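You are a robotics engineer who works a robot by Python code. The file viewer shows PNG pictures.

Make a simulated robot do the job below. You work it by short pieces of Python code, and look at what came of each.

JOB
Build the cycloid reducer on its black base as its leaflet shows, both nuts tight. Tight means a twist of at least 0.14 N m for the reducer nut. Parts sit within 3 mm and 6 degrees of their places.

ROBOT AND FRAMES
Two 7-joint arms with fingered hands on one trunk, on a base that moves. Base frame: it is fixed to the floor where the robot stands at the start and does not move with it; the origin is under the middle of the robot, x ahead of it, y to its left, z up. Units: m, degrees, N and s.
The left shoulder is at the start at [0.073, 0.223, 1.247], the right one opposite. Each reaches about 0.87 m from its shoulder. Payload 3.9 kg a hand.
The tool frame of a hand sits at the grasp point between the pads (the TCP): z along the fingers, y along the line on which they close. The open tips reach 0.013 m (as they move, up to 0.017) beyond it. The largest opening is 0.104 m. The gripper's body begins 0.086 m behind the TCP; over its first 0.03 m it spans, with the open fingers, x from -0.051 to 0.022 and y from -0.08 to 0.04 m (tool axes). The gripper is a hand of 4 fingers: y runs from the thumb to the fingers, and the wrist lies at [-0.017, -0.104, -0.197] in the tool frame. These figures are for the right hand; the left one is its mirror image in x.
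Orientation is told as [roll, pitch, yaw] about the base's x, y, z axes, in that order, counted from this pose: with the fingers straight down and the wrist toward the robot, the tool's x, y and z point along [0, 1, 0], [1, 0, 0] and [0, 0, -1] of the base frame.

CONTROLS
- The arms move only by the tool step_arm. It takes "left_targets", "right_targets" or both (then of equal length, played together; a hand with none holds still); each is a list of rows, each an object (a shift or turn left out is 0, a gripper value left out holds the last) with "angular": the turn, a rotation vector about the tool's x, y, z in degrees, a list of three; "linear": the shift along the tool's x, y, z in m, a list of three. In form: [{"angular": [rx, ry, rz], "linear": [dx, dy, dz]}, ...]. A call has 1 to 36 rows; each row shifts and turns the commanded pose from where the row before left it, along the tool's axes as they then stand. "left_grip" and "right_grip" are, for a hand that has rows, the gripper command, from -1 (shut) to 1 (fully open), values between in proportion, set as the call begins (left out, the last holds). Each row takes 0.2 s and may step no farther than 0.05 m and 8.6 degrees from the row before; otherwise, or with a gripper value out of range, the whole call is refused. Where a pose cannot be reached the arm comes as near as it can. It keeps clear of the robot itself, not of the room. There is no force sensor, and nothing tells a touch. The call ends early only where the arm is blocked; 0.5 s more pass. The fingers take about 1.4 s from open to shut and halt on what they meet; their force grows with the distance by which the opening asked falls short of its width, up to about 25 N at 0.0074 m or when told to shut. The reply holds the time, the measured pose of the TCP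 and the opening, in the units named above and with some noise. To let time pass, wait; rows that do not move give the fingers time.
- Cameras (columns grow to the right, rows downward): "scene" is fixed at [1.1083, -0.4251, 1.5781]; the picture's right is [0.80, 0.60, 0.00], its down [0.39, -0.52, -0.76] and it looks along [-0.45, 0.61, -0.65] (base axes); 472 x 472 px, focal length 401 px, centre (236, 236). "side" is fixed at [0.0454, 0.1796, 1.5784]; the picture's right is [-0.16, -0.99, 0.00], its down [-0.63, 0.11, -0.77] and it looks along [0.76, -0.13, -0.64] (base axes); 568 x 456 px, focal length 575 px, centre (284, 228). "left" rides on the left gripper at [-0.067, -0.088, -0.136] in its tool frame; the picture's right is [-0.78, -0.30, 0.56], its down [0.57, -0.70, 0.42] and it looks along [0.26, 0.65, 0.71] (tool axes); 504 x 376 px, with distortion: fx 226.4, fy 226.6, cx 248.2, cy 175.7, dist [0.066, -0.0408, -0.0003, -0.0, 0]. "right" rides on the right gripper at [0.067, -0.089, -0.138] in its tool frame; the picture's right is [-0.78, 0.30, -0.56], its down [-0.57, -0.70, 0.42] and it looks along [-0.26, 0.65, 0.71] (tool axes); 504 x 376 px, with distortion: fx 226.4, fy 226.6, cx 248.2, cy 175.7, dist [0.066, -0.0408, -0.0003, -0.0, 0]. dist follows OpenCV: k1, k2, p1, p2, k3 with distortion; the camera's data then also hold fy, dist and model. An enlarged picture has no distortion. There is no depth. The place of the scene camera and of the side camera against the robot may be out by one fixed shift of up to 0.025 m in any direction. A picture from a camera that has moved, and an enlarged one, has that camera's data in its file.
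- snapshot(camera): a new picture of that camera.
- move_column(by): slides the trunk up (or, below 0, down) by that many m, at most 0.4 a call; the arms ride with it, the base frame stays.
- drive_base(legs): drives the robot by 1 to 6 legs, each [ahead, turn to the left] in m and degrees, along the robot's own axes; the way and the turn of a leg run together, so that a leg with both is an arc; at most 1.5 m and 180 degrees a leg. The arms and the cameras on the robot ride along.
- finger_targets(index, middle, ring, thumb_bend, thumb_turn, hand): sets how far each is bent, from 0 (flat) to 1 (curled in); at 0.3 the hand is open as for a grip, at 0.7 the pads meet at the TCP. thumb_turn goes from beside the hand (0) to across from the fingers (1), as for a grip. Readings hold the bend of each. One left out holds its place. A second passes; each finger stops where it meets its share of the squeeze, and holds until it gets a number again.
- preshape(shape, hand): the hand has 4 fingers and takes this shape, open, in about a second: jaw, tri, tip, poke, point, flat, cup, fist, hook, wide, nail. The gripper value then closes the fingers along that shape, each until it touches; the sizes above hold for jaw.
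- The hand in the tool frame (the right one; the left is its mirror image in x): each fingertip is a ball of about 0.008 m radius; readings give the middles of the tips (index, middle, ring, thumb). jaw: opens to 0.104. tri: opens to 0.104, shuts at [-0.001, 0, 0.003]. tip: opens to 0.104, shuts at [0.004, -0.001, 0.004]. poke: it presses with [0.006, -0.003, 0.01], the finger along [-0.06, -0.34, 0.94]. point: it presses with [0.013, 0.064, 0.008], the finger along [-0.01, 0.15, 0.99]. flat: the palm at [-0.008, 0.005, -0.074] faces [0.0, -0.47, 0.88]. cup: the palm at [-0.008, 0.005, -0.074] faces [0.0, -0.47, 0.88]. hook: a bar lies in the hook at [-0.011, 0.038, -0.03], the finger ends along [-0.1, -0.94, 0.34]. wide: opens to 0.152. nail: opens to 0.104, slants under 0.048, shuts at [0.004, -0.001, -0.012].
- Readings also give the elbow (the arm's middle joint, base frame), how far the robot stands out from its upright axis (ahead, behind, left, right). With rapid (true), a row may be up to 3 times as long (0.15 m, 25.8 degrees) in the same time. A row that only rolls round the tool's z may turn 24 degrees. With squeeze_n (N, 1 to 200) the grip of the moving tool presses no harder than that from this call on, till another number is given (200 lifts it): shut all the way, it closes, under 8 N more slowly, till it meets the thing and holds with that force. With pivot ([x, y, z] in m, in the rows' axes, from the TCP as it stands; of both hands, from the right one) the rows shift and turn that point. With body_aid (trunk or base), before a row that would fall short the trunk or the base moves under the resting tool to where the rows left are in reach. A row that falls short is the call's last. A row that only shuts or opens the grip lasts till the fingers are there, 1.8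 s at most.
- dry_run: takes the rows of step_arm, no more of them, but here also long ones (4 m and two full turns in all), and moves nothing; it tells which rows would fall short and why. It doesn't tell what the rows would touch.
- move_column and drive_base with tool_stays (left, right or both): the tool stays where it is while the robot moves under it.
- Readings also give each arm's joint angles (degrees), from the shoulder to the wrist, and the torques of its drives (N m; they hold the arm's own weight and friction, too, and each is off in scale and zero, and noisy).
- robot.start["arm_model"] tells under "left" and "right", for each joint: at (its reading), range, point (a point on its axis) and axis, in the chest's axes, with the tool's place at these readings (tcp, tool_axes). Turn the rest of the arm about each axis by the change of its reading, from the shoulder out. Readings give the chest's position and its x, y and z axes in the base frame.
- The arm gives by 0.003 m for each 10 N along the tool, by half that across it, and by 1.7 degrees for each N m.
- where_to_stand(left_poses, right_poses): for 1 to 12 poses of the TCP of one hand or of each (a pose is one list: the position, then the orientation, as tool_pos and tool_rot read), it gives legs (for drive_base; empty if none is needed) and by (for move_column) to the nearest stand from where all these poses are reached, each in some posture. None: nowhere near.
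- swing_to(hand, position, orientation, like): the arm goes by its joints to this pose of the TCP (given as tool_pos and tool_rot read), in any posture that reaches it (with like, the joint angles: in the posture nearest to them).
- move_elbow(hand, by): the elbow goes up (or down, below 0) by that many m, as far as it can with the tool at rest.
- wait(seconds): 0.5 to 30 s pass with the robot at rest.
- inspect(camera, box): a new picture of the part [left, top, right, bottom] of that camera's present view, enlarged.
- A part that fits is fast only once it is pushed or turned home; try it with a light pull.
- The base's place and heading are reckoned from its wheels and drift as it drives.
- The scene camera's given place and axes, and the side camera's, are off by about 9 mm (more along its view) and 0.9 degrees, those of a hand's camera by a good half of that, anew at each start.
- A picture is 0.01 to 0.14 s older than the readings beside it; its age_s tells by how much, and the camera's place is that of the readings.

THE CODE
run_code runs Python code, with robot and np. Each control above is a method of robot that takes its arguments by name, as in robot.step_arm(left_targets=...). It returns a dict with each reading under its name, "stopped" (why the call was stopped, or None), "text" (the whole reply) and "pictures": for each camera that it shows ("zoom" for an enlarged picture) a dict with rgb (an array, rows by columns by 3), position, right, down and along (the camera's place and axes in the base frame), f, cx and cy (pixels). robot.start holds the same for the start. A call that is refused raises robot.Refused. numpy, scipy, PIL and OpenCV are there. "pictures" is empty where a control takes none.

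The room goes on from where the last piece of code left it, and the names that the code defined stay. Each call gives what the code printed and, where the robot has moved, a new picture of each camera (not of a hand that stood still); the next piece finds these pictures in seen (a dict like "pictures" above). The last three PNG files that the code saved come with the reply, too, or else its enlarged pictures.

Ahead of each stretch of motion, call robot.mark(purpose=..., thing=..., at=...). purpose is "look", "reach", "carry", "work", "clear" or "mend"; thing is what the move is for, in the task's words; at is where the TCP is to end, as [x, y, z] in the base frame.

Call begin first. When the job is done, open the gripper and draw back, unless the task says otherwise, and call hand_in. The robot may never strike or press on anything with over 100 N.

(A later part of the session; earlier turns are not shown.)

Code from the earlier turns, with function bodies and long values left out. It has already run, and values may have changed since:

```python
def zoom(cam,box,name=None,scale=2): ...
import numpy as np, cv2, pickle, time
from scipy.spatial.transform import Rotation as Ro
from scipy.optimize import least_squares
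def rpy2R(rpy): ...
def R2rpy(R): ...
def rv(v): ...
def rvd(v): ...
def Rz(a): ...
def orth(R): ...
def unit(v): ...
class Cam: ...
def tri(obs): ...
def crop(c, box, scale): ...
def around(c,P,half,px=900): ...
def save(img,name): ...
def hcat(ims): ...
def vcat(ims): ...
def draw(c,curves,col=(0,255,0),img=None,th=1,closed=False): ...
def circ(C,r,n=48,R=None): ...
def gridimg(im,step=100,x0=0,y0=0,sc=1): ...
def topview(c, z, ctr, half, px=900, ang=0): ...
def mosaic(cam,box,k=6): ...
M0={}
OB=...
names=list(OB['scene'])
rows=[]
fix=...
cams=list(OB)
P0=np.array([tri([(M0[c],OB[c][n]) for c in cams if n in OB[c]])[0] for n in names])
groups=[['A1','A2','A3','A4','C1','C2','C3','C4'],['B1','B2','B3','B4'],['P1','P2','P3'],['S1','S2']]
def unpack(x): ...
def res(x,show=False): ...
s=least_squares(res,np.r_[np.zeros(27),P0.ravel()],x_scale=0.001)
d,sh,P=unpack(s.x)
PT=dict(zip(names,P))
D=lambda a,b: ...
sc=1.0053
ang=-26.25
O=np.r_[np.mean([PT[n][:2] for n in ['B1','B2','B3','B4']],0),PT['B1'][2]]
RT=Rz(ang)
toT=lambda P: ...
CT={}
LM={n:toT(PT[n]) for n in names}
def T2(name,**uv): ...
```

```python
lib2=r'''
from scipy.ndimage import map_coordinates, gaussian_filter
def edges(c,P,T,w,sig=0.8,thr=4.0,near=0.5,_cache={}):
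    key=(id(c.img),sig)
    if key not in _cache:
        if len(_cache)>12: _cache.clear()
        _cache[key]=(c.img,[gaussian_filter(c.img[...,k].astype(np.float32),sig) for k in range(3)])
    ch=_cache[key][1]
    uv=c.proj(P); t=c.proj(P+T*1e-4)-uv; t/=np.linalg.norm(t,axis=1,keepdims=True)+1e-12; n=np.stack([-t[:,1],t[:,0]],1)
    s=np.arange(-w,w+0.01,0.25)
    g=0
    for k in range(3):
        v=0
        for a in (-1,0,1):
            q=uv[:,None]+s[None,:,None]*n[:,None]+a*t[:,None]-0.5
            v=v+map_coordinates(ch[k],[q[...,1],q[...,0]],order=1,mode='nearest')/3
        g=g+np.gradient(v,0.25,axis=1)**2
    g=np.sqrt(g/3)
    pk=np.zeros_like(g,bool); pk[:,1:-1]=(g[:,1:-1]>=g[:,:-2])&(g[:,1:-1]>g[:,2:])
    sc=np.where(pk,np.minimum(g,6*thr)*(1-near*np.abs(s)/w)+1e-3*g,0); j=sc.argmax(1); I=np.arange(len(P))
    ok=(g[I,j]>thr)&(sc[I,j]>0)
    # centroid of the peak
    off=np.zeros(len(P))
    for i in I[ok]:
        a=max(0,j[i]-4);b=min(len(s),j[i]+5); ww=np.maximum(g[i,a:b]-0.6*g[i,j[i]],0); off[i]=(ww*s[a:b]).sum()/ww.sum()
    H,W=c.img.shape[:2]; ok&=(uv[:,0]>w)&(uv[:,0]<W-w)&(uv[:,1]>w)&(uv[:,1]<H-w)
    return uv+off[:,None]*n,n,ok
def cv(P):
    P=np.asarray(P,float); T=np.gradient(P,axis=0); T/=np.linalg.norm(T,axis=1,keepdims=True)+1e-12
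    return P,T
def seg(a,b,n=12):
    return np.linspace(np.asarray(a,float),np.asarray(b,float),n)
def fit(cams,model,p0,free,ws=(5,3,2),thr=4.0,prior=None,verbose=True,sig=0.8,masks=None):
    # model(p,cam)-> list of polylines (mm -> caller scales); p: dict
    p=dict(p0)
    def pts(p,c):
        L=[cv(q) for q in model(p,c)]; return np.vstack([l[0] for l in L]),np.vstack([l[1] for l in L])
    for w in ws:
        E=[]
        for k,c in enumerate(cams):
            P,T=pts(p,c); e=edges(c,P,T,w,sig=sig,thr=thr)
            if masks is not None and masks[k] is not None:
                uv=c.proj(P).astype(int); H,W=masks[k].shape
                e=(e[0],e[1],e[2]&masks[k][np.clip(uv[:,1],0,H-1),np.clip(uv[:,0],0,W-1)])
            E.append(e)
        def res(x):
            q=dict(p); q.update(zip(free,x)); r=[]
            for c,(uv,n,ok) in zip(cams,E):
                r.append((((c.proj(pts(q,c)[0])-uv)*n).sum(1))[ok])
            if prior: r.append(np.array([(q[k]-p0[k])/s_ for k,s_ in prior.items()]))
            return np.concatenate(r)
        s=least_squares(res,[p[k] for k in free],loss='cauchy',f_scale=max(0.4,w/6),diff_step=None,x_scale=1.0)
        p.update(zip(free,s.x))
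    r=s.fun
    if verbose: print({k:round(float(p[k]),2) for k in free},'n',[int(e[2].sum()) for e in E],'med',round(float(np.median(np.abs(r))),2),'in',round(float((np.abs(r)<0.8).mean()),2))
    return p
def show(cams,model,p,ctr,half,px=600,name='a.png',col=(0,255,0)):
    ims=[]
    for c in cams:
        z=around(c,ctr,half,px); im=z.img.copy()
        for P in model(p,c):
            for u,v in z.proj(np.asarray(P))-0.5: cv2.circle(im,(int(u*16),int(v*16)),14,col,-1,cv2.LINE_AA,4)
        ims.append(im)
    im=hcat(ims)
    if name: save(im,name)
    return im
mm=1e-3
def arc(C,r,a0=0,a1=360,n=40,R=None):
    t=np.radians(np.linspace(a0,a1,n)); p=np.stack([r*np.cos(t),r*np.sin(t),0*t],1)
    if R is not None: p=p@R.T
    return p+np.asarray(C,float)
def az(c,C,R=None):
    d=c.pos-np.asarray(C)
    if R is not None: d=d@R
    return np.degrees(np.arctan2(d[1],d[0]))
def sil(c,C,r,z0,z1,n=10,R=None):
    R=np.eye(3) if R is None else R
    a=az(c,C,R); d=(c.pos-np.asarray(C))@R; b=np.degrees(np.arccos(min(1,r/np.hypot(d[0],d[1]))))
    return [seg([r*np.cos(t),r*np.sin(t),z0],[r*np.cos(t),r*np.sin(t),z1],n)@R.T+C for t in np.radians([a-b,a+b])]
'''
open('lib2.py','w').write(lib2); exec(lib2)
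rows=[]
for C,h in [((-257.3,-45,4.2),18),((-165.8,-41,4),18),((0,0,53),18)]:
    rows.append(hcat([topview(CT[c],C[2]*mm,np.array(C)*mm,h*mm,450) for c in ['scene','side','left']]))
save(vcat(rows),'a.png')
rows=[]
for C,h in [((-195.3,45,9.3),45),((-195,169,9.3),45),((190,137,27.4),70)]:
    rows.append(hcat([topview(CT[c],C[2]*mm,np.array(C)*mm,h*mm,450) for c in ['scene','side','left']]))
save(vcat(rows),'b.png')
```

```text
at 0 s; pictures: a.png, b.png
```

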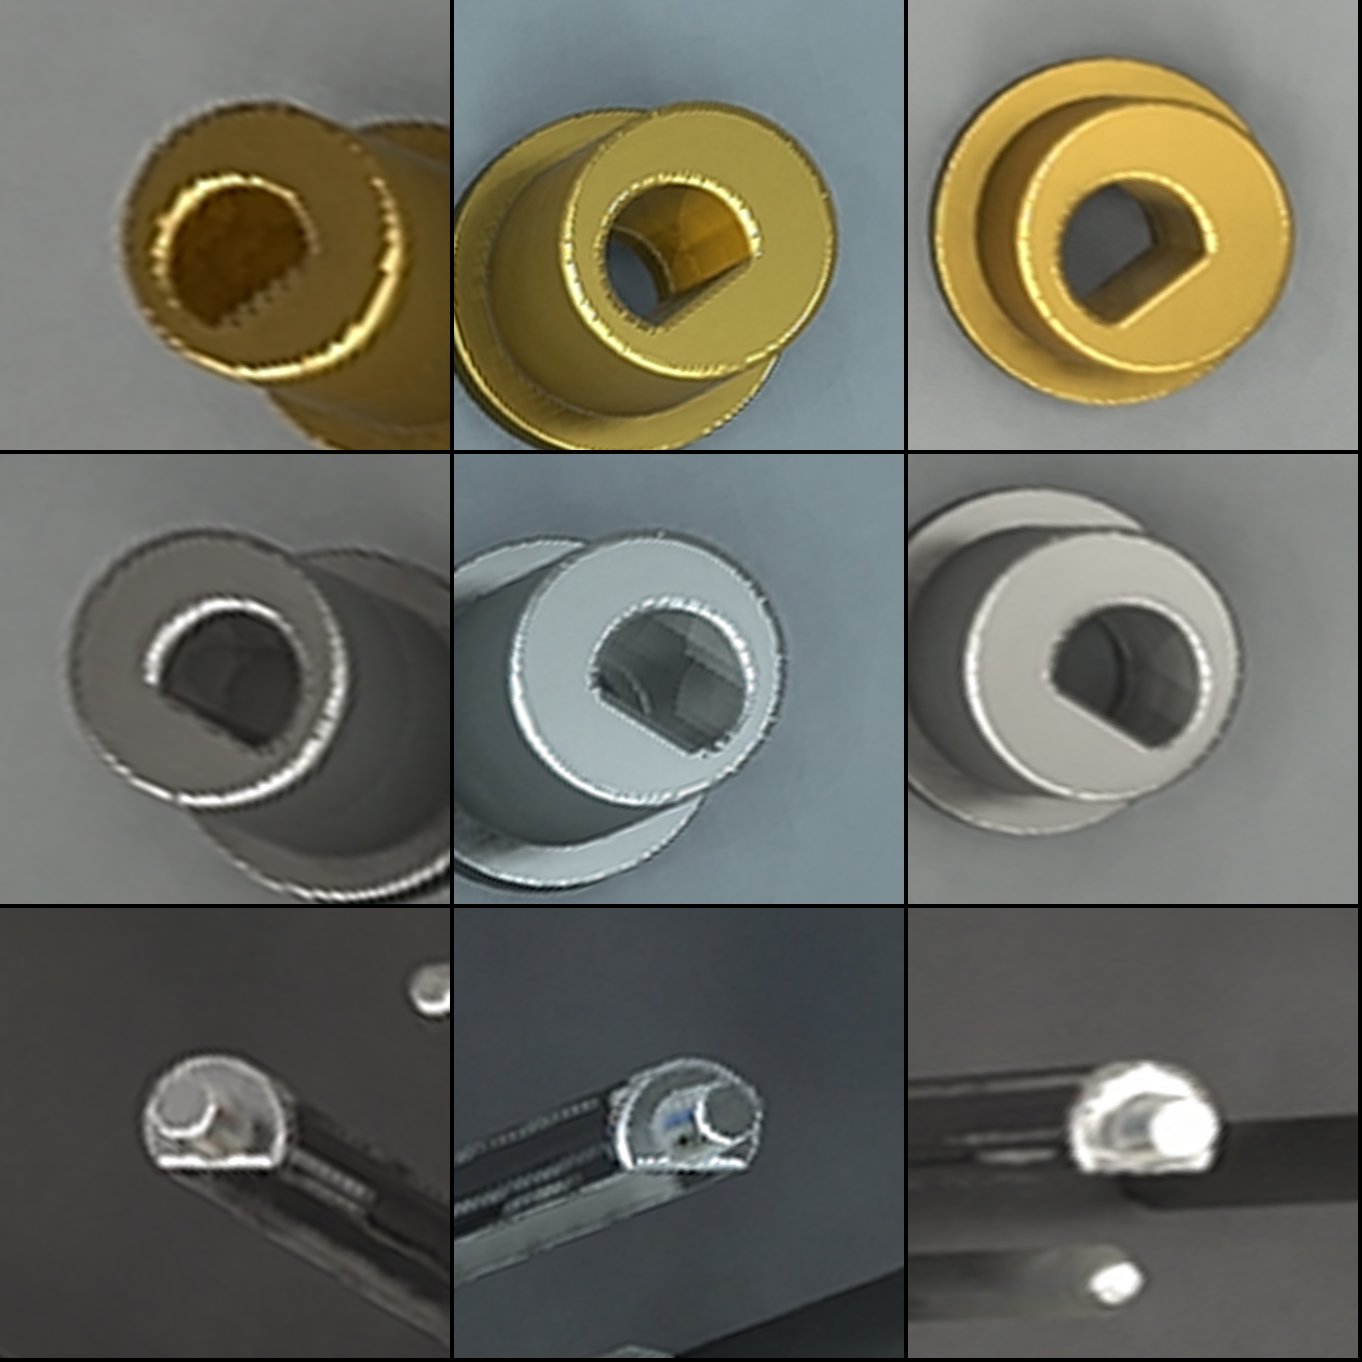

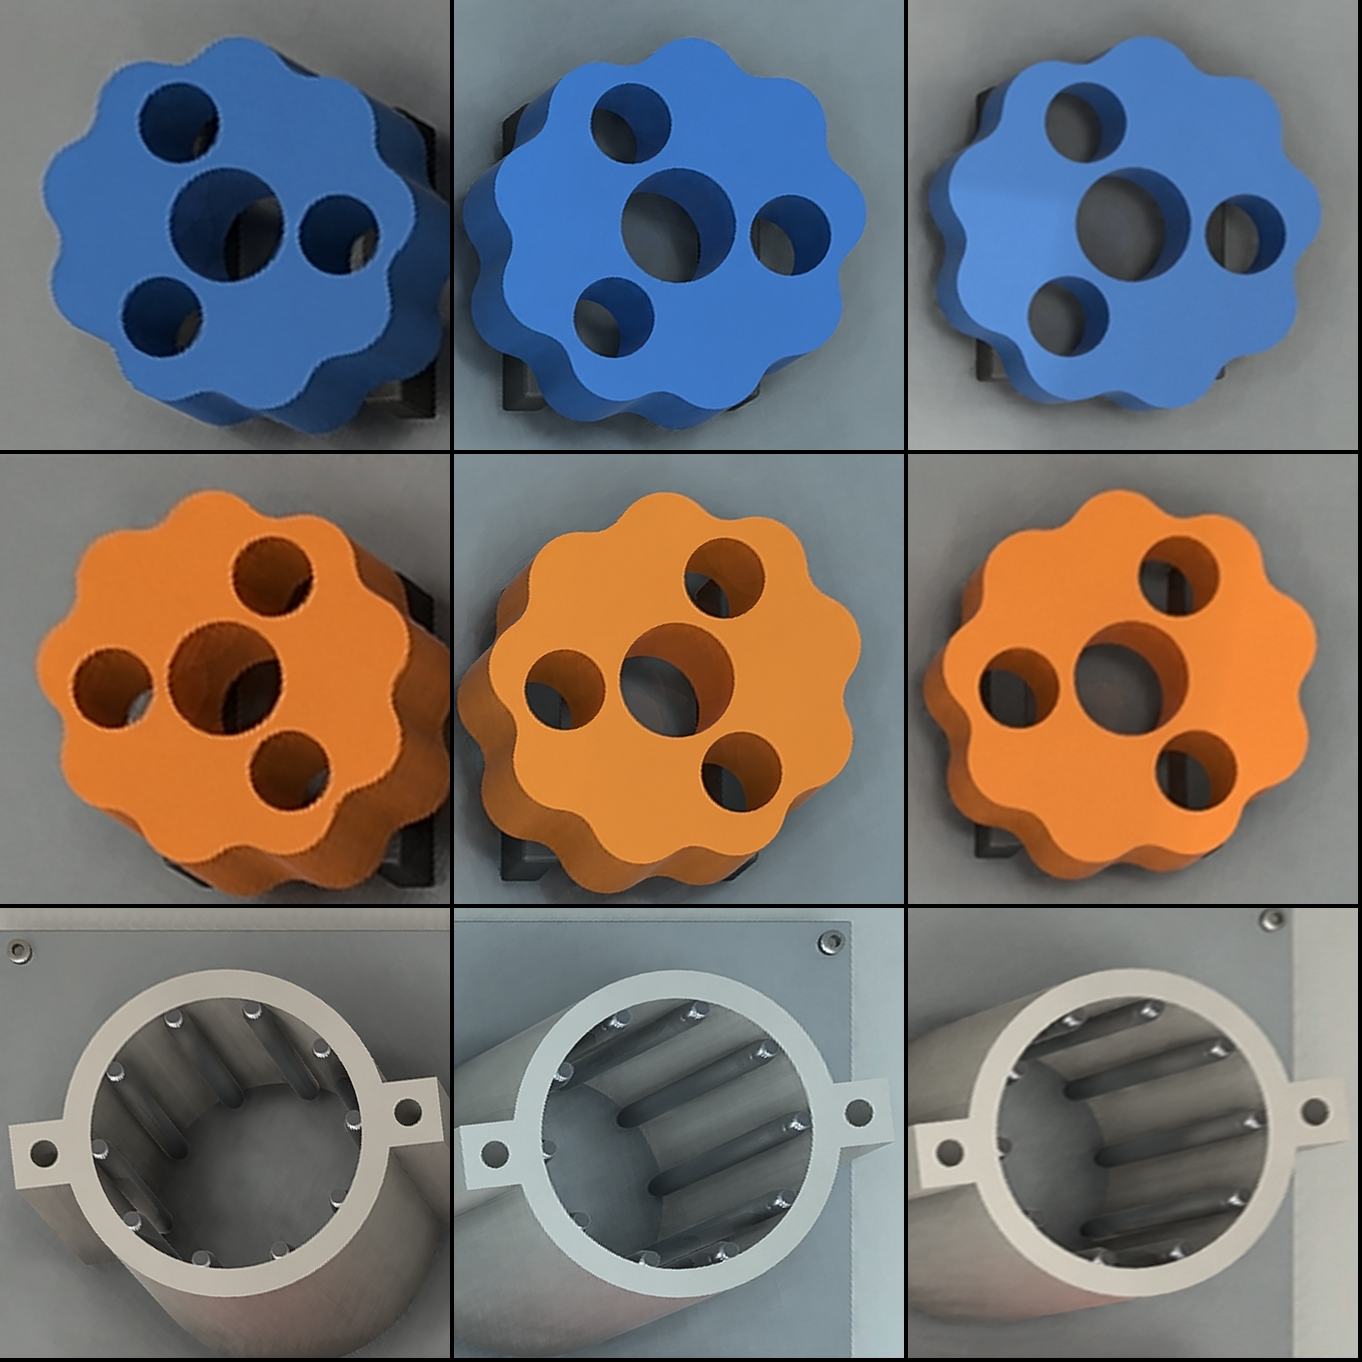

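```python
lib3=r'''
def pose(p):
    return np.array([p['x'],p['y'],p['z']])*mm, rvd([p.get('rx',0),p.get('ry',0),0])@Rz(p.get('a',0))
def place(L,p):
    C,R=pose(p); return [np.asarray(l)*mm@R.T+C for l in L]
def laz(p,c):
    C,R=pose(p); return az(c,C,R)
def lsil(p,c,r,z0,z1,n=10,o=(0,0)):
    a=laz(p,c)
    return [seg([o[0]+r*np.cos(t),o[1]+r*np.sin(t),z0],[o[0]+r*np.cos(t),o[1]+r*np.sin(t),z1],n) for t in np.radians([a-90,a+90])]
def cyc(R,e,rr,ph,n=180):
    t=np.linspace(0,2*np.pi,n+1); N=10
    x=R*np.cos(t)-e*np.cos(N*t); y=R*np.sin(t)-e*np.sin(N*t)
    dx=-R*np.sin(t)+e*N*np.sin(N*t); dy=R*np.cos(t)-e*N*np.cos(N*t); l=np.hypot(dx,dy)
    return np.stack([x-rr*dy/l,y+rr*dx/l,0*t],1)@Rz(ph).T
def m_disc(p,c):
    L=[arc([0,0,0],p['rb'],n=40),cyc(p['R'],p['e'],p['rr'],p['ph'])]
    for a in (90,210,330): L.append(arc(Rz(a)@[p['pc'],0,0],p['rh'],n=30))
    return place(L,p)
def m_cam(p,c):
    # origin: hole centre at the top face; flat toward -y; body off by e along x
    a=laz(p,c); e=p['e']; b=np.degrees(np.arcsin(p['fl']/p['rh'])); w=np.sqrt(p['rh']**2-p['fl']**2)-0.8
    L=[arc([e,0,0],p['r'],a+100,a+260,24),arc([0,0,0],p['rh'],-b+8,180+b-8,30),seg([-w,-p['fl'],0],[w,-p['fl'],0],14),
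       arc([e,0,-p['h']],p['rf'],a-90,a+90,30)]+lsil(p,c,p['r'],-1.5,-6,5,(e,0))
    return place(L,p)
def m_ring(p,c):
    a=laz(p,c)
    L=[arc([0,0,0],p['ri'],n=80),arc([0,0,0],p['ro'],16,164,36),arc([0,0,0],p['ro'],196,344,36)]
    for s in (-1,1):
        L+=[arc([s*p['d'],0,0],p['rh'],n=24),seg([s*p['L'],-p['w']+1,0],[s*p['L'],p['w']-1,0],8),seg([s*53,p['w'],0],[s*(p['L']-1),p['w'],0],6),seg([s*53,-p['w'],0],[s*(p['L']-1),-p['w'],0],6)]
    return place(L,p)
def m_bar(p,c):
    L=[arc([0,0,0],p['rc'],n=40)]
    for s in (-1,1):
        L+=[arc([s*p['d'],0,0],p['rh'],n=24),seg([s*p['L'],-p['w']+5,0],[s*p['L'],p['w']-5,0],8),seg([-p['L']+6,s*p['w'],0],[p['L']-6,s*p['w'],0],30)]
    return place(L,p)
def m_cyl(p,c):
    # origin at the top centre
    a=laz(p,c)
    L=lsil(p,c,p['r'],-2,-p['h']+1,12)+[arc([0,0,-p['ch']],p['r']-p.get('dr',0),a+110,a+250,12),arc([0,0,-p['h']+p['ch']],p['r']-p.get('dr',0),a-70,a+70,12)]
    return place(L,p)
def hexp(af,z):
    return np.array([[af/np.sqrt(3)*np.cos(t),af/np.sqrt(3)*np.sin(t),z] for t in np.radians(np.arange(0,361,60))])
def m_nut(p,c):
    # a=0: corners on the x axis, flats facing y
    a=laz(p,c); H=hexp(p['af'],0); L=[arc([0,0,0],p['rh'],n=24)]
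    for i in range(6):
        u,v=H[i]*0.85+H[i+1]*0.15,H[i]*0.15+H[i+1]*0.85
        k=np.cos(np.radians(30+60*i-a))
        if k<-0.15: L.append(seg(u,v,6))
        if k>0.15: L.append(seg(u,v,6)-[0,0,p['h']]); L.append(seg(u,v,6))
    return place(L,p)
'''
open('lib3.py','w').write(lib3); exec(lib3)
C3=[CT['scene'],CT['side'],CT['left']]; C4=C3+[CT['right']]
G={}
G['blue']=fit(C3,m_disc,dict(x=-195.3,y=45,z=9.3,a=25,rb=11.4,R=40,e=2,rr=4.5,ph=0,pc=22.5,rh=8),'x y z a rb R e rr ph pc rh'.split(),ws=(6,3,2),prior=dict(R=0.3))
G['orange']=fit(C3,m_disc,dict(x=-195,y=169,z=9.3,a=-25,rb=11.4,R=40,e=2,rr=4.5,ph=20,pc=22.5,rh=8),'x y z a rb R e rr ph pc rh'.split(),ws=(6,3,2),prior=dict(R=0.3))
G['brass']=fit(C3,m_cam,dict(x=-257.3,y=-46.5,z=4.2,a=36.5,e=2,r=11,rh=6.3,fl=3.9,h=14,rf=14),'x y z a e r rh fl h rf'.split(),ws=(4,3,2))
G['steel']=fit(C3,m_cam,dict(x=-165.3,y=-41.3,z=4.2,a=-33,e=-2,r=11,rh=6.3,fl=3.9,h=14,rf=14),'x y z a e r rh fl h rf'.split(),ws=(4,3,2))
G['ring']=fit(C4,m_ring,dict(x=190.2,y=137.1,z=27.4,a=6.4,ri=42,ro=51,d=57,rh=4.4,L=67,w=10),'x y z a ri ro d rh L w'.split())
G['bar']=fit(C4,m_bar,dict(x=195.2,y=45,z=9.3,a=0,rc=13.3,d=57,rh=4.4,L=67,w=17),'x y z a rc d rh L w'.split(),ws=(8,3,2))
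ct=lambda p:np.array([p['x'],p['y'],p['z']])*mm
save(vcat([show(C3,m_disc,G['blue'],ct(G['blue']),45*mm,450,None),show(C3,m_cam,G['brass'],ct(G['brass'])-[0,0,.006],20*mm,450,None,(255,0,0)),show(C3,m_cam,G['steel'],ct(G['steel'])-[0,0,.006],20*mm,450,None,(255,0,0))]),'a.png')
save(vcat([show(C3,m_ring,G['ring'],ct(G['ring'])-[0,0,.015],75*mm,500,None),show(C3,m_bar,G['bar'],ct(G['bar']),70*mm,500,None)]),'b.png')
```

```text
{'x': -195.17, 'y': 45.07, 'z': 9.02, 'a': 24.98, 'rb': 11.46, 'R': 40.11, 'e': 2.15, 'rr': 4.56, 'ph': 0.01, 'pc': 22.51, 'rh': 8.06} n [311, 311, 311] med 0.14 in 1.0
{'x': -195.16, 'y': 169.07, 'z': 9.05, 'a': -24.98, 'rb': 11.45, 'R': 40.04, 'e': 2.16, 'rr': 4.46, 'ph': 19.97, 'pc': 22.52, 'rh': 8.05} n [311, 311, 311] med 0.23 in 1.0
{'x': -256.93, 'y': -47.02, 'z': 3.76, 'a': 37.72, 'e': 2.03, 'r': 10.85, 'rh': 6.26, 'fl': 3.77, 'h': 12.83, 'rf': 14.07} n [107, 108, 108] med 0.32 in 0.82
{'x': -166.01, 'y': -40.81, 'z': 3.65, 'a': -31.85, 'e': -1.47, 'r': 10.51, 'rh': 6.18, 'fl': 4.03, 'h': 12.02, 'rf': 14.11} n [107, 107, 108] med 0.41 in 0.67
{'x': 190.18, 'y': 137.17, 'z': 27.04, 'a': 6.47, 'ri': 42.18, 'ro': 51.01, 'd': 57.04, 'rh': 4.2, 'L': 67.08, 'w': 10.03} n [240, 237, 229, 231] med 0.21 in 0.99
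{'x': 195.19, 'y': 45.04, 'z': 9.03, 'a': -0.03, 'rc': 13.27, 'd': 57.07, 'rh': 4.19, 'L': 67.07, 'w': 17.06} n [164, 163, 145, 164] med 0.2 in 0.99
at 0 s; pictures: a.png, b.png
```

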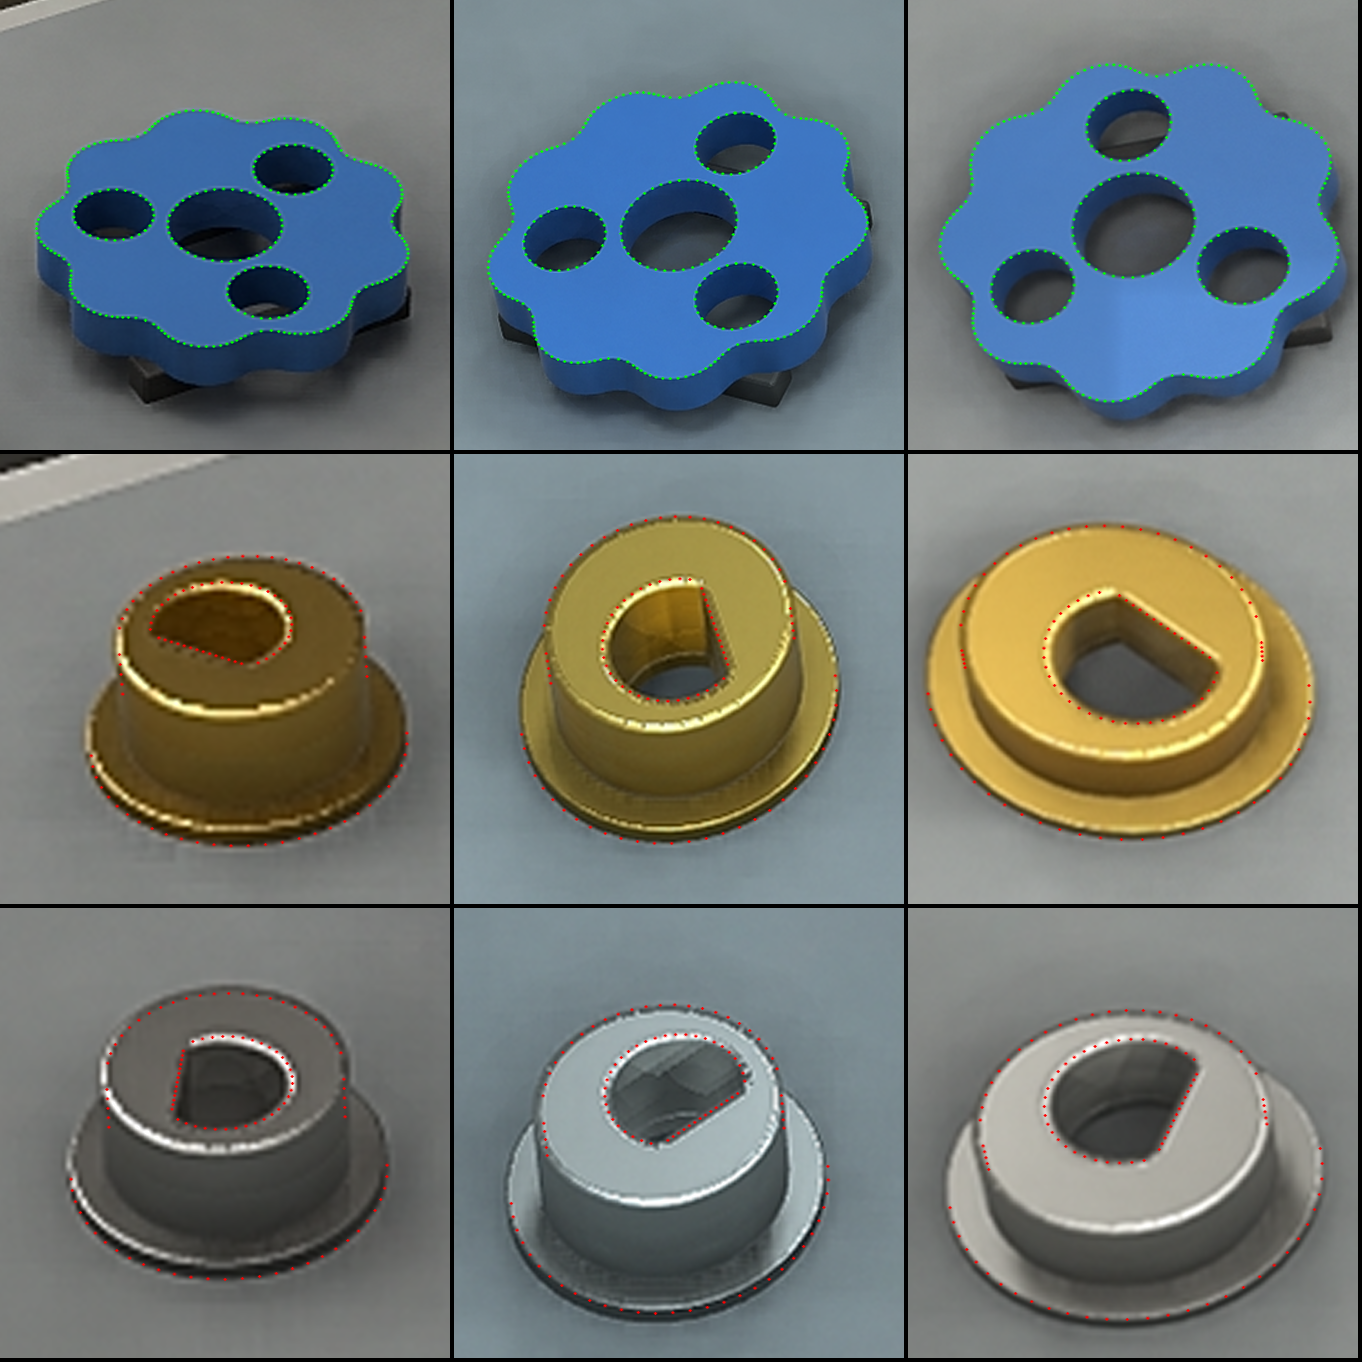

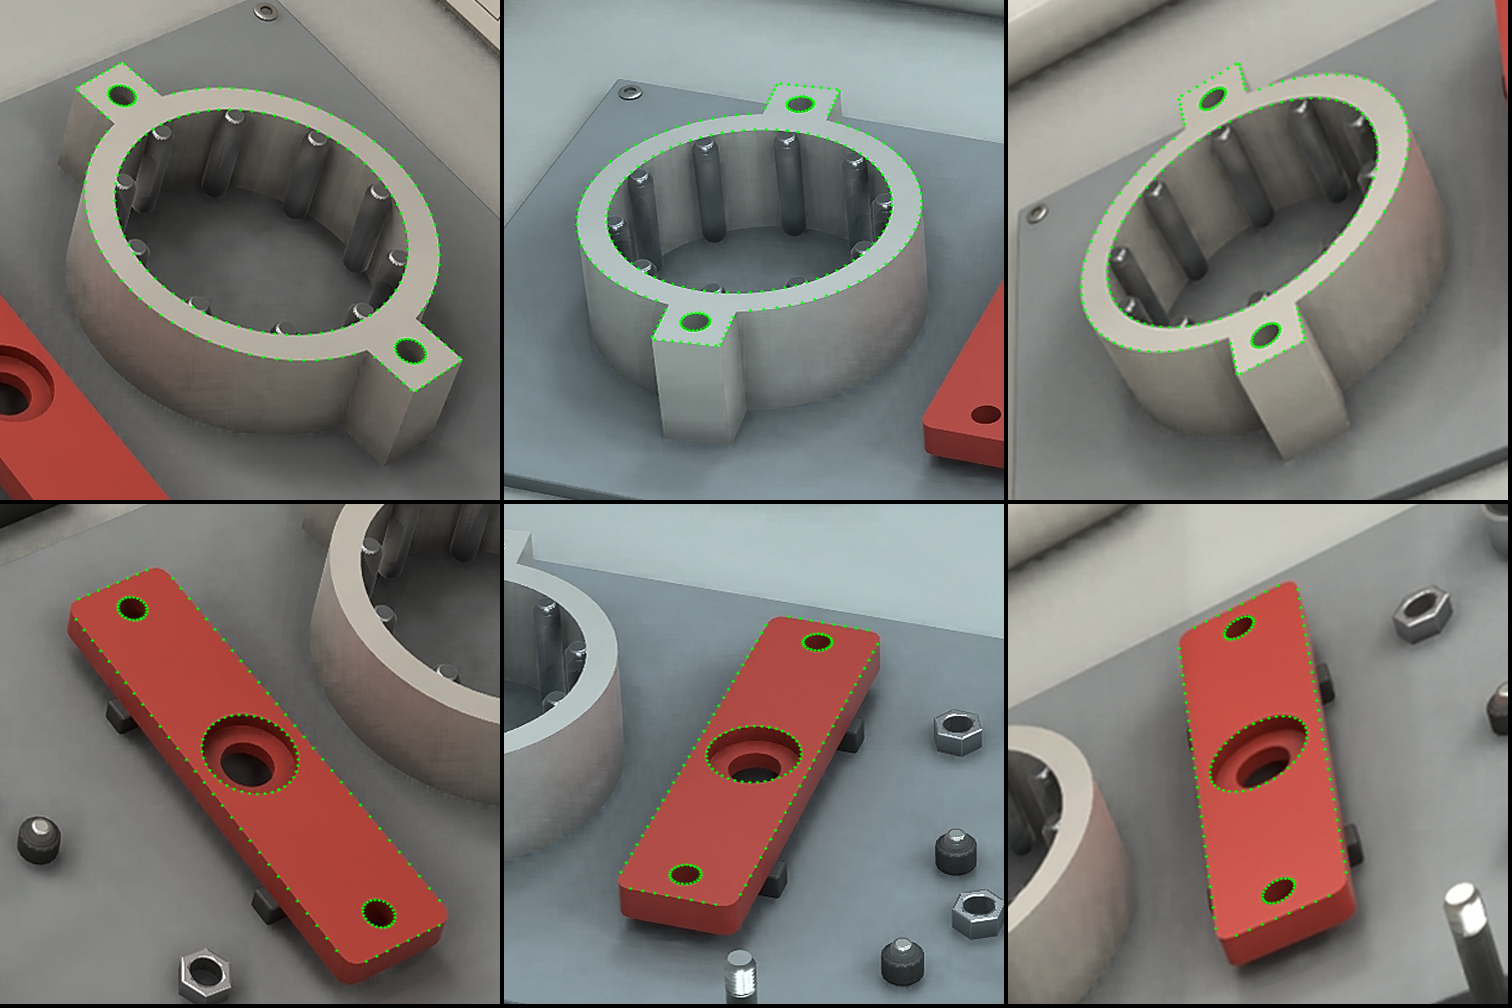

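```python
C2=C3[:2]
def m_rect(p,c):
    L=[]
    for s in (-1,1): L+=[seg([s*p['L'],-p['w']+5,0],[s*p['L'],p['w']-5,0],30),seg([-p['L']+6,s*p['w'],0],[p['L']-6,s*p['w'],0],30)]
    return place(L,p)
fit(C4,m_rect,dict(x=0,y=0,z=-1.5,a=0,L=80,w=65),'x y z a L w'.split(),thr=2.5)
fit(C4,m_rect,dict(x=195,y=65,z=-9.5,a=0,L=100,w=165),'x y z a L w'.split(),thr=2.5)
for n,(x,y) in dict(sl1=(135.1,-70),sl2=(179.9,-70),sl3=(224.7,-70.2)).items():
    G[n]=fit(C4,m_cyl,dict(x=x,y=y,z=26,r=5,h=35,ch=0.5),'x y z r h'.split(),ws=(4,2,2))
G['bearing']=fit(C4,m_cyl,dict(x=259.7,y=-34.2,z=4.2,r=13,h=13,ch=0.6),'x y z r h'.split(),ws=(5,3,2))
for n,(x,y,z,r) in dict(P1=(-19.5,-11.25,31,3),P3=(0,22.5,31,3),S1=(-57,0,53,4),S2=(57,0,53,4)).items():
    fit(C2,lambda p,c:place(lsil(p,c,p['r'],-14,-z+2,20),p),dict(x=x,y=y,z=z,r=r),'x y r'.split(),ws=(4,2,2),thr=2)
rows=[]
for C,h in [((161.5,-30.4,-2.3),12),((240.4,-1.2,-2.3),12),((259.7,-34.2,4),16)]:
    rows.append(hcat([topview(CT[c],C[2]*mm,np.array(C)*mm,h*mm,360) for c in ['scene','side','left','right']]))
save(vcat(rows),'a.png')
def sideview(c,C,half,px=500):
    # rectified view of the upright plane through C that faces the camera
    a=np.radians(az(c,C)); e=np.array([-np.sin(a),np.cos(a),0]); s=2*half/px; g=(np.arange(px)+0.5)*s-half
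    X,Y=np.meshgrid(g,-g); P=X[...,None]*e+Y[...,None]*np.array([0,0,1.])+C
    uv=(c.proj(P)-0.5).astype(np.float32); im=cv2.remap(c.img,uv[...,0],uv[...,1],cv2.INTER_CUBIC)
    for z in range(int(np.ceil((C[2]-half)*1000)),int((C[2]+half)*1000)+1):
        y=int(round((C[2]+half-z*mm)/s)); cv2.line(im,(0,y),(12 if z%5==0 else 5,y),(255,255,0),1)
        if z%5==0: cv2.putText(im,str(z),(14,y+4),0,0.4,(255,255,0),1)
    return im
save(vcat([hcat([sideview(CT[c],np.array(C)*mm,h*mm,370) for C,h in [((57,0,47),13),((0,0,50),13),((-19.5,-11.25,25),13),((179.9,-70,20),13)]]) for c in ['scene','side','right']]),'b.png')
```

```text
{'x': -0.08, 'y': -0.12, 'z': -1.38, 'a': 0.12, 'L': 79.64, 'w': 64.89} n [118, 112, 108, 118] med 0.33 in 0.81
{'x': 195.08, 'y': 65.01, 'z': -9.39, 'a': 0.05, 'L': 99.85, 'w': 164.99} n [120, 118, 117, 113] med 0.33 in 0.93
{'x': 135.23, 'y': -69.98, 'z': 25.57, 'r': 5.4, 'h': 34.28} n [48, 48, 48, 48] med 0.25 in 0.96
{'x': 180.32, 'y': -70.0, 'z': 25.63, 'r': 5.38, 'h': 34.35} n [48, 48, 43, 48] med 0.27 in 0.93
{'x': 225.31, 'y': -69.99, 'z': 25.63, 'r': 5.39, 'h': 34.4} n [48, 48, 44, 47] med 0.24 in 0.94
{'x': 260.22, 'y': -34.0, 'z': 3.85, 'r': 12.94, 'h': 12.79} n [43, 43, 40, 38] med 0.28 in 0.89
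{'x': -19.44, 'y': -11.16, 'r': 2.97} n [40, 36] med 0.07 in 0.97
{'x': 0.04, 'y': 22.56, 'r': 2.95} n [40, 40] med 0.07 in 0.97
{'x': -57.03, 'y': 0.1, 'r': 3.84} n [40, 38] med 0.1 in 0.99
{'x': 57.19, 'y': 0.12, 'r': 3.82} n [39, 40] med 0.08 in 0.97
at 0 s; pictures: a.png, b.png
```

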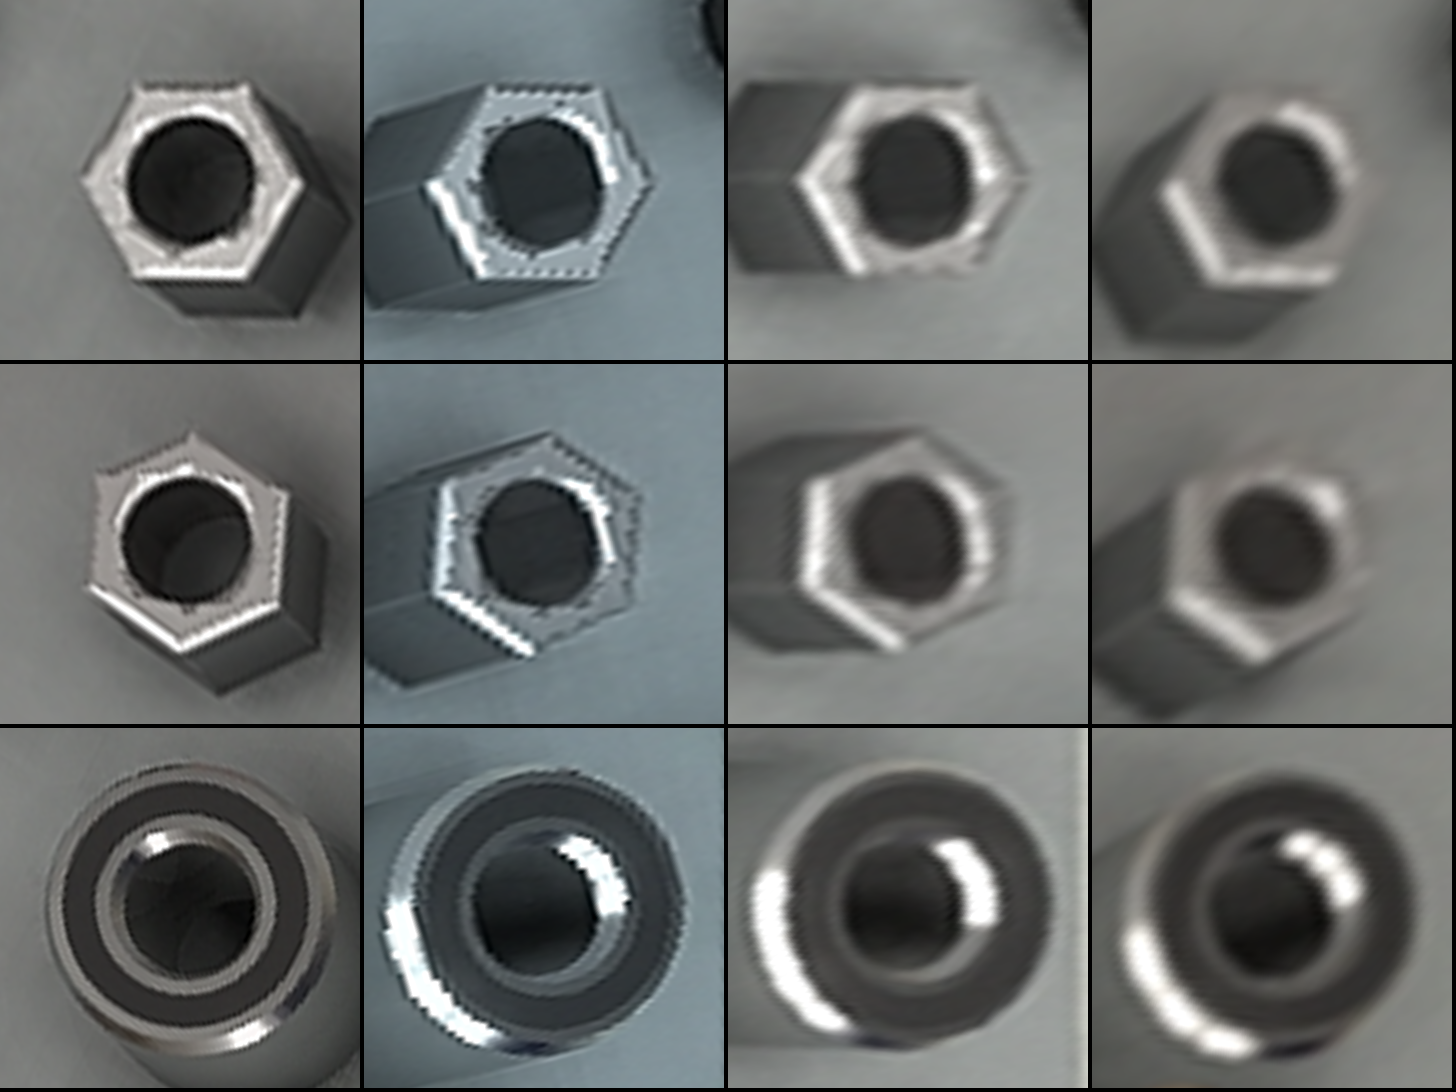

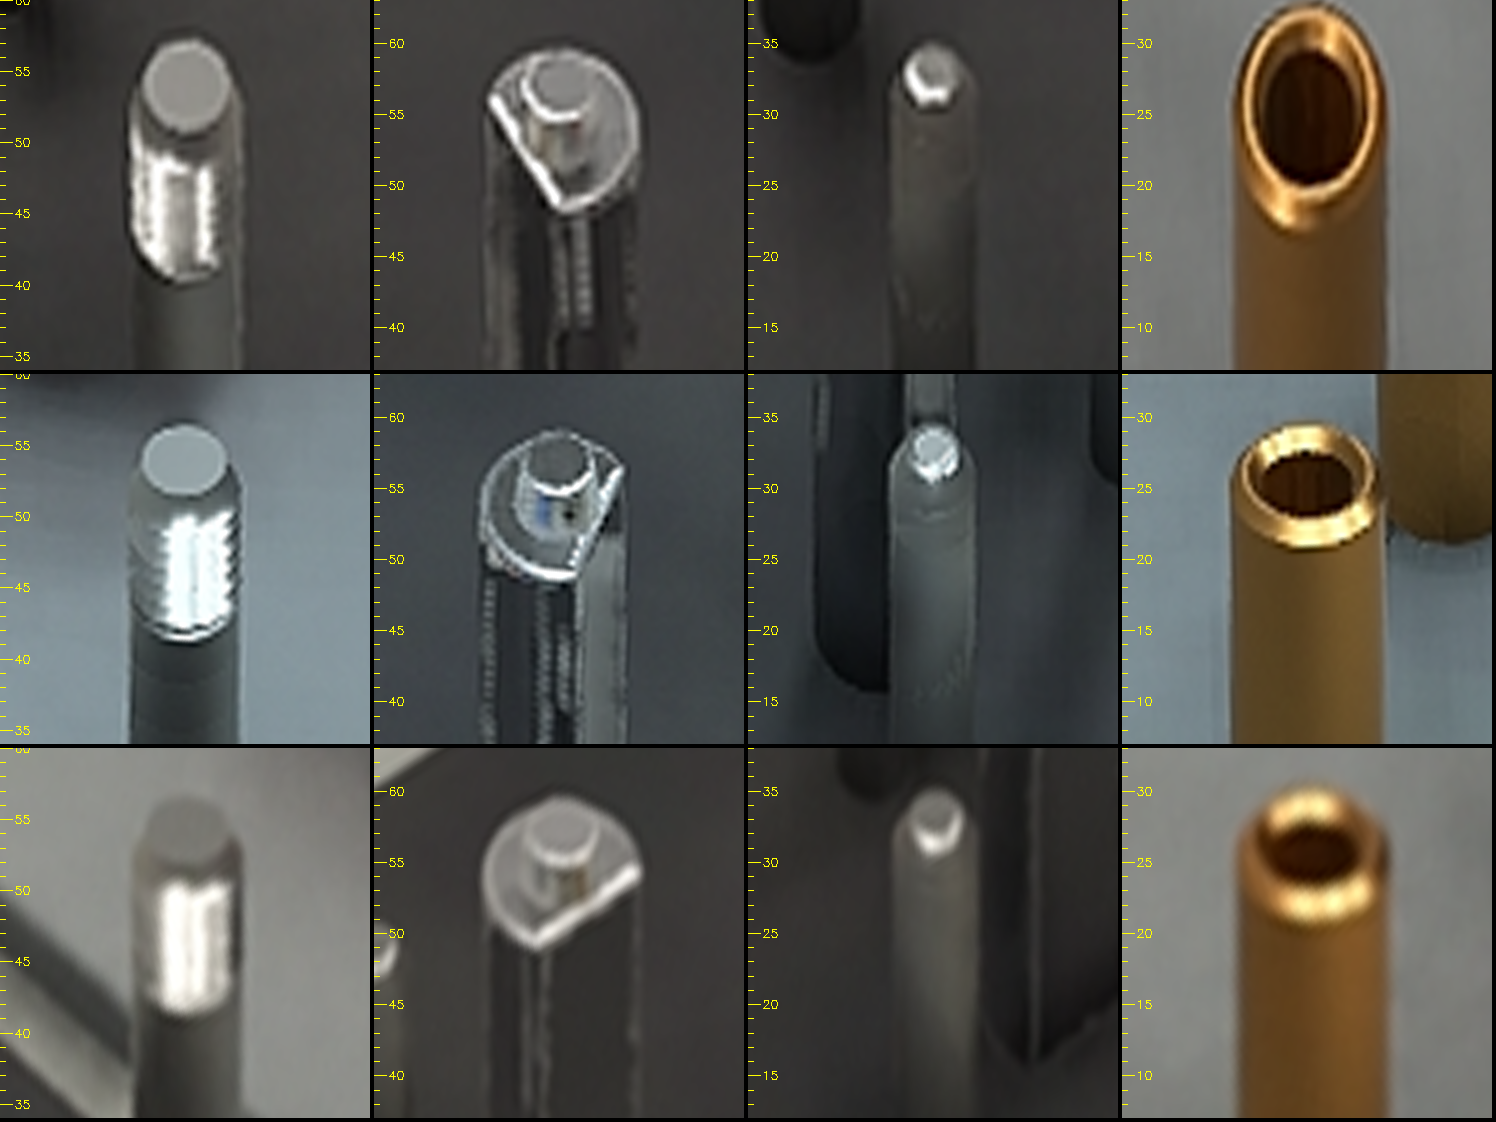

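```python
G['nut1']=fit(C3,m_nut,dict(x=161.9,y=-30.5,z=-2.5,a=0,af=13,rh=4.2,h=6.5),'x y z a'.split(),ws=(3,2,2))
G['nut2']=fit(C3,m_nut,dict(x=240.6,y=-1.2,z=-2.5,a=26,af=13,rh=4.2,h=6.5),'x y z a'.split(),ws=(3,2,2))
S=robot.start['pictures']
def und(p,uv):
    K=np.array([[p['f'],0,p['cx']],[0,p.get('fy',p['f']),p['cy']],[0,0,1]])
    return cv2.undistortPoints(np.array(uv,float).reshape(-1,1,2),K,np.array(p['dist']),P=K).reshape(-1,2)
cr=Cam.of(S['right'])
print('right cam floor',cr.onz(und(S['right'],[[345,215],[385,265],[440,330],[470,345],[385,352],[385,375],[40,260],[62,370],[290,150]]),0))
print('side floor',Cam.of(S['side']).onz(np.array([[440,200.],[520,215],[385,155],[375,200]]),0))
print('scene floor',Cam.of(S['scene']).onz(np.array([[10,352.],[208,388],[80,405],[158,350],[185,288]]),0))
for k in S: save(cv2.resize(S[k]['rgb'],None,fx=2,fy=2,interpolation=cv2.INTER_CUBIC),k+'.png') if k in('right','scene') else None
AM=robot.start['arm_model']
lib4=r'''
def fk(side,q,full=False):
    m=AM[side]; R=np.eye(3); t=np.zeros(3); pts=[];axs=[]
    for p,a,q0,qi in zip(m['point'],m['axis'],m['at'],q):
        p=np.array(p);a=unit(a); pw=R@p+t; aw=R@a; pts.append(pw); axs.append(aw)
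        Rj=rv(a*np.radians(qi-q0)); t=R@(p-Rj@p)+t; R=R@Rj
    P=R@np.array(m['tcp'])+t; Rt=R@np.array(m['tool_axes']).T
    return (P,Rt,np.array(pts),np.array(axs)) if full else (P,Rt)
def jac(side,q):
    P,R,pts,axs=fk(side,q,True); return np.vstack([np.cross(axs,P-pts).T,axs.T])
def ik(side,P,R,q0,it=60,elb=None,margin=3):
    q=np.array(q0,float); rg=np.array(AM[side]['range']); lo=rg[:,0]+margin; hi=rg[:,1]-margin
    for i in range(it):
        p,r,pts,axs=fk(side,q,True); e=np.r_[P-p,0.3*Ro.from_matrix(R@r.T).as_rotvec()]
        if np.linalg.norm(e)<1e-4: break
        J=np.vstack([np.cross(axs,p-pts).T,0.3*axs.T]); fr=np.ones(7,bool)
        for _ in range(3):
            Jf=J*fr; dq=np.degrees(Jf.T@np.linalg.solve(Jf@Jf.T+1e-4*np.eye(6),e))
            bad=((q>=hi)&(dq>0))|((q<=lo)&(dq<0))
            if not bad.any(): break
            fr&=~bad
        dq*=min(1,15/np.abs(dq).max()); q=np.clip(q+dq,lo,hi)
    return q,np.linalg.norm(e)
'''
open('lib4.py','w').write(lib4); exec(lib4)
for s_ in ['left','right']:
    P,R,pts,axs=fk(s_,AM[s_]['at'],True); print(np.linalg.norm(pts[3]-pts[1]),np.linalg.norm(pts[5]-pts[3]),(pts[5]-P)@R)
```

```text
{'x': 162.06, 'y': -30.35, 'z': -2.68, 'a': -0.14} n [78, 78, 60] med 0.49 in 0.71
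Traceback (most recent call last):
  File "code15", line 3, in <module>
    G['nut2']=fit(C3,m_nut,dict(x=240.6,y=-1.2,z=-2.5,a=26,af=13,rh=4.2,h=6.5),'x y z a'.split(),ws=(3,2,2))
              ~~~^^^^^^^^^^^^^^^^^^^^^^^^^^^^^^^^^^^^^^^^^^^^^^^^^^^^^^^^^^^^^^^^^^^^^^^^^^^^^^^^^^^^^^^^^^^
ValueError: operands could not be broadcast together with shapes (60,2) (78,2)
at 0 s; pictures: none, as the robot has not moved
```

```python
lib2=lib2.replace("    for w in ws:\n        E=[]","    for w in ws:\n        E=[]; p.pop('_f',None); p['_f']=dict(p)").replace("    r=s.fun\n","    r=s.fun; p.pop('_f',None)\n")
lib3=lib3.replace("a=laz(p,c); H=hexp","a=laz(p.get('_f',p),c); H=hexp")
open('lib2.py','w').write(lib2); open('lib3.py','w').write(lib3); exec(lib2); exec(lib3)
G['nut2']=fit(C3,m_nut,dict(x=240.6,y=-1.2,z=-2.5,a=26,af=13,rh=4.2,h=6.5),'x y z a'.split(),ws=(3,2,2))
S=robot.start['pictures']
def und(p,uv):
    K=np.array([[p['f'],0,p['cx']],[0,p.get('fy',p['f']),p['cy']],[0,0,1]])
    return cv2.undistortPoints(np.array(uv,float).reshape(-1,1,2),K,np.array(p['dist']),P=K).reshape(-1,2)
cr=Cam.of(S['right'])
print('right cam floor',cr.onz(und(S['right'],[[345,215],[385,265],[440,330],[470,345],[385,352],[385,375],[40,260],[62,370],[290,150]]),0))
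print('side floor',Cam.of(S['side']).onz(np.array([[440,200.],[520,215],[385,155],[375,200]]),0))
print('scene floor',Cam.of(S['scene']).onz(np.array([[10,352.],[208,388],[80,405],[158,350],[185,288]]),0))
for k in ('right','scene'): save(cv2.resize(S[k]['rgb'],None,fx=2,fy=2,interpolation=cv2.INTER_CUBIC),k+'.png')
AM=robot.start['arm_model']
lib4=r'''
def fk(side,q,full=False):
    m=AM[side]; R=np.eye(3); t=np.zeros(3); pts=[];axs=[]
    for p,a,q0,qi in zip(m['point'],m['axis'],m['at'],q):
        p=np.array(p);a=unit(a); pw=R@p+t; aw=R@a; pts.append(pw); axs.append(aw)
        Rj=rv(a*np.radians(qi-q0)); t=R@(p-Rj@p)+t; R=R@Rj
    P=R@np.array(m['tcp'])+t; Rt=R@np.array(m['tool_axes']).T
    return (P,Rt,np.array(pts),np.array(axs)) if full else (P,Rt)
def jac(side,q):
    P,R,pts,axs=fk(side,q,True); return np.vstack([np.cross(axs,P-pts).T,axs.T])
def ik(side,P,R,q0,it=60,elb=None,margin=3):
    q=np.array(q0,float); rg=np.array(AM[side]['range']); lo=rg[:,0]+margin; hi=rg[:,1]-margin
    for i in range(it):
        p,r,pts,axs=fk(side,q,True); e=np.r_[P-p,0.3*Ro.from_matrix(R@r.T).as_rotvec()]
        if np.linalg.norm(e)<1e-4: break
        J=np.vstack([np.cross(axs,p-pts).T,0.3*axs.T]); fr=np.ones(7,bool)
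        for _ in range(3):
            Jf=J*fr; dq=np.degrees(Jf.T@np.linalg.solve(Jf@Jf.T+1e-4*np.eye(6),e))
            bad=((q>=hi)&(dq>0))|((q<=lo)&(dq<0))
            if not bad.any(): break
            fr&=~bad
        dq*=min(1,15/np.abs(dq).max()); q=np.clip(q+dq,lo,hi)
    return q,np.linalg.norm(e)
'''
open('lib4.py','w').write(lib4); exec(lib4)
for s_ in ['left','right']:
    P,R,pts,axs=fk(s_,AM[s_]['at'],True); print(np.linalg.norm(pts[3]-pts[1]),np.linalg.norm(pts[5]-pts[3]),(pts[5]-P)@R)
```

```text
{'x': 240.68, 'y': -0.96, 'z': -2.72, 'a': 24.79} n [78, 60, 78] med 0.41 in 0.79
right cam floor [[ 1.9388 -1.7386  0.    ]
 [ 1.7057 -2.3614  0.    ]
 [ 1.426  -3.2784  0.    ]
 [ 1.5024 -4.021   0.    ]
 [ 0.9126 -2.2448  0.    ]
 [ 0.7572 -2.2279  0.    ]
 [ 0.4923  0.139   0.    ]
 [ 0.2066 -0.1807  0.    ]
 [ 2.2067 -0.8833  0.    ]]
side floor [[ 1.9817 -0.861   0.    ]
 [ 1.8201 -1.1676  0.    ]
 [ 2.3841 -0.7261  0.    ]
 [ 2.0301 -0.5699  0.    ]]
scene floor [[-0.326  -0.2076  0.    ]
 [ 0.5018  0.193   0.    ]
 [ 0.1329 -0.173   0.    ]
 [ 0.2026  0.1989  0.    ]
 [ 0.0481  0.551   0.    ]]
0.2907192804063742 0.3526251976249003 [ 0.0168 -0.1045 -0.1965]
0.2907450085556071 0.3425794506388263 [-0.0168 -0.1044 -0.1965]
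at 0 s; pictures: right.png, scene.png
```

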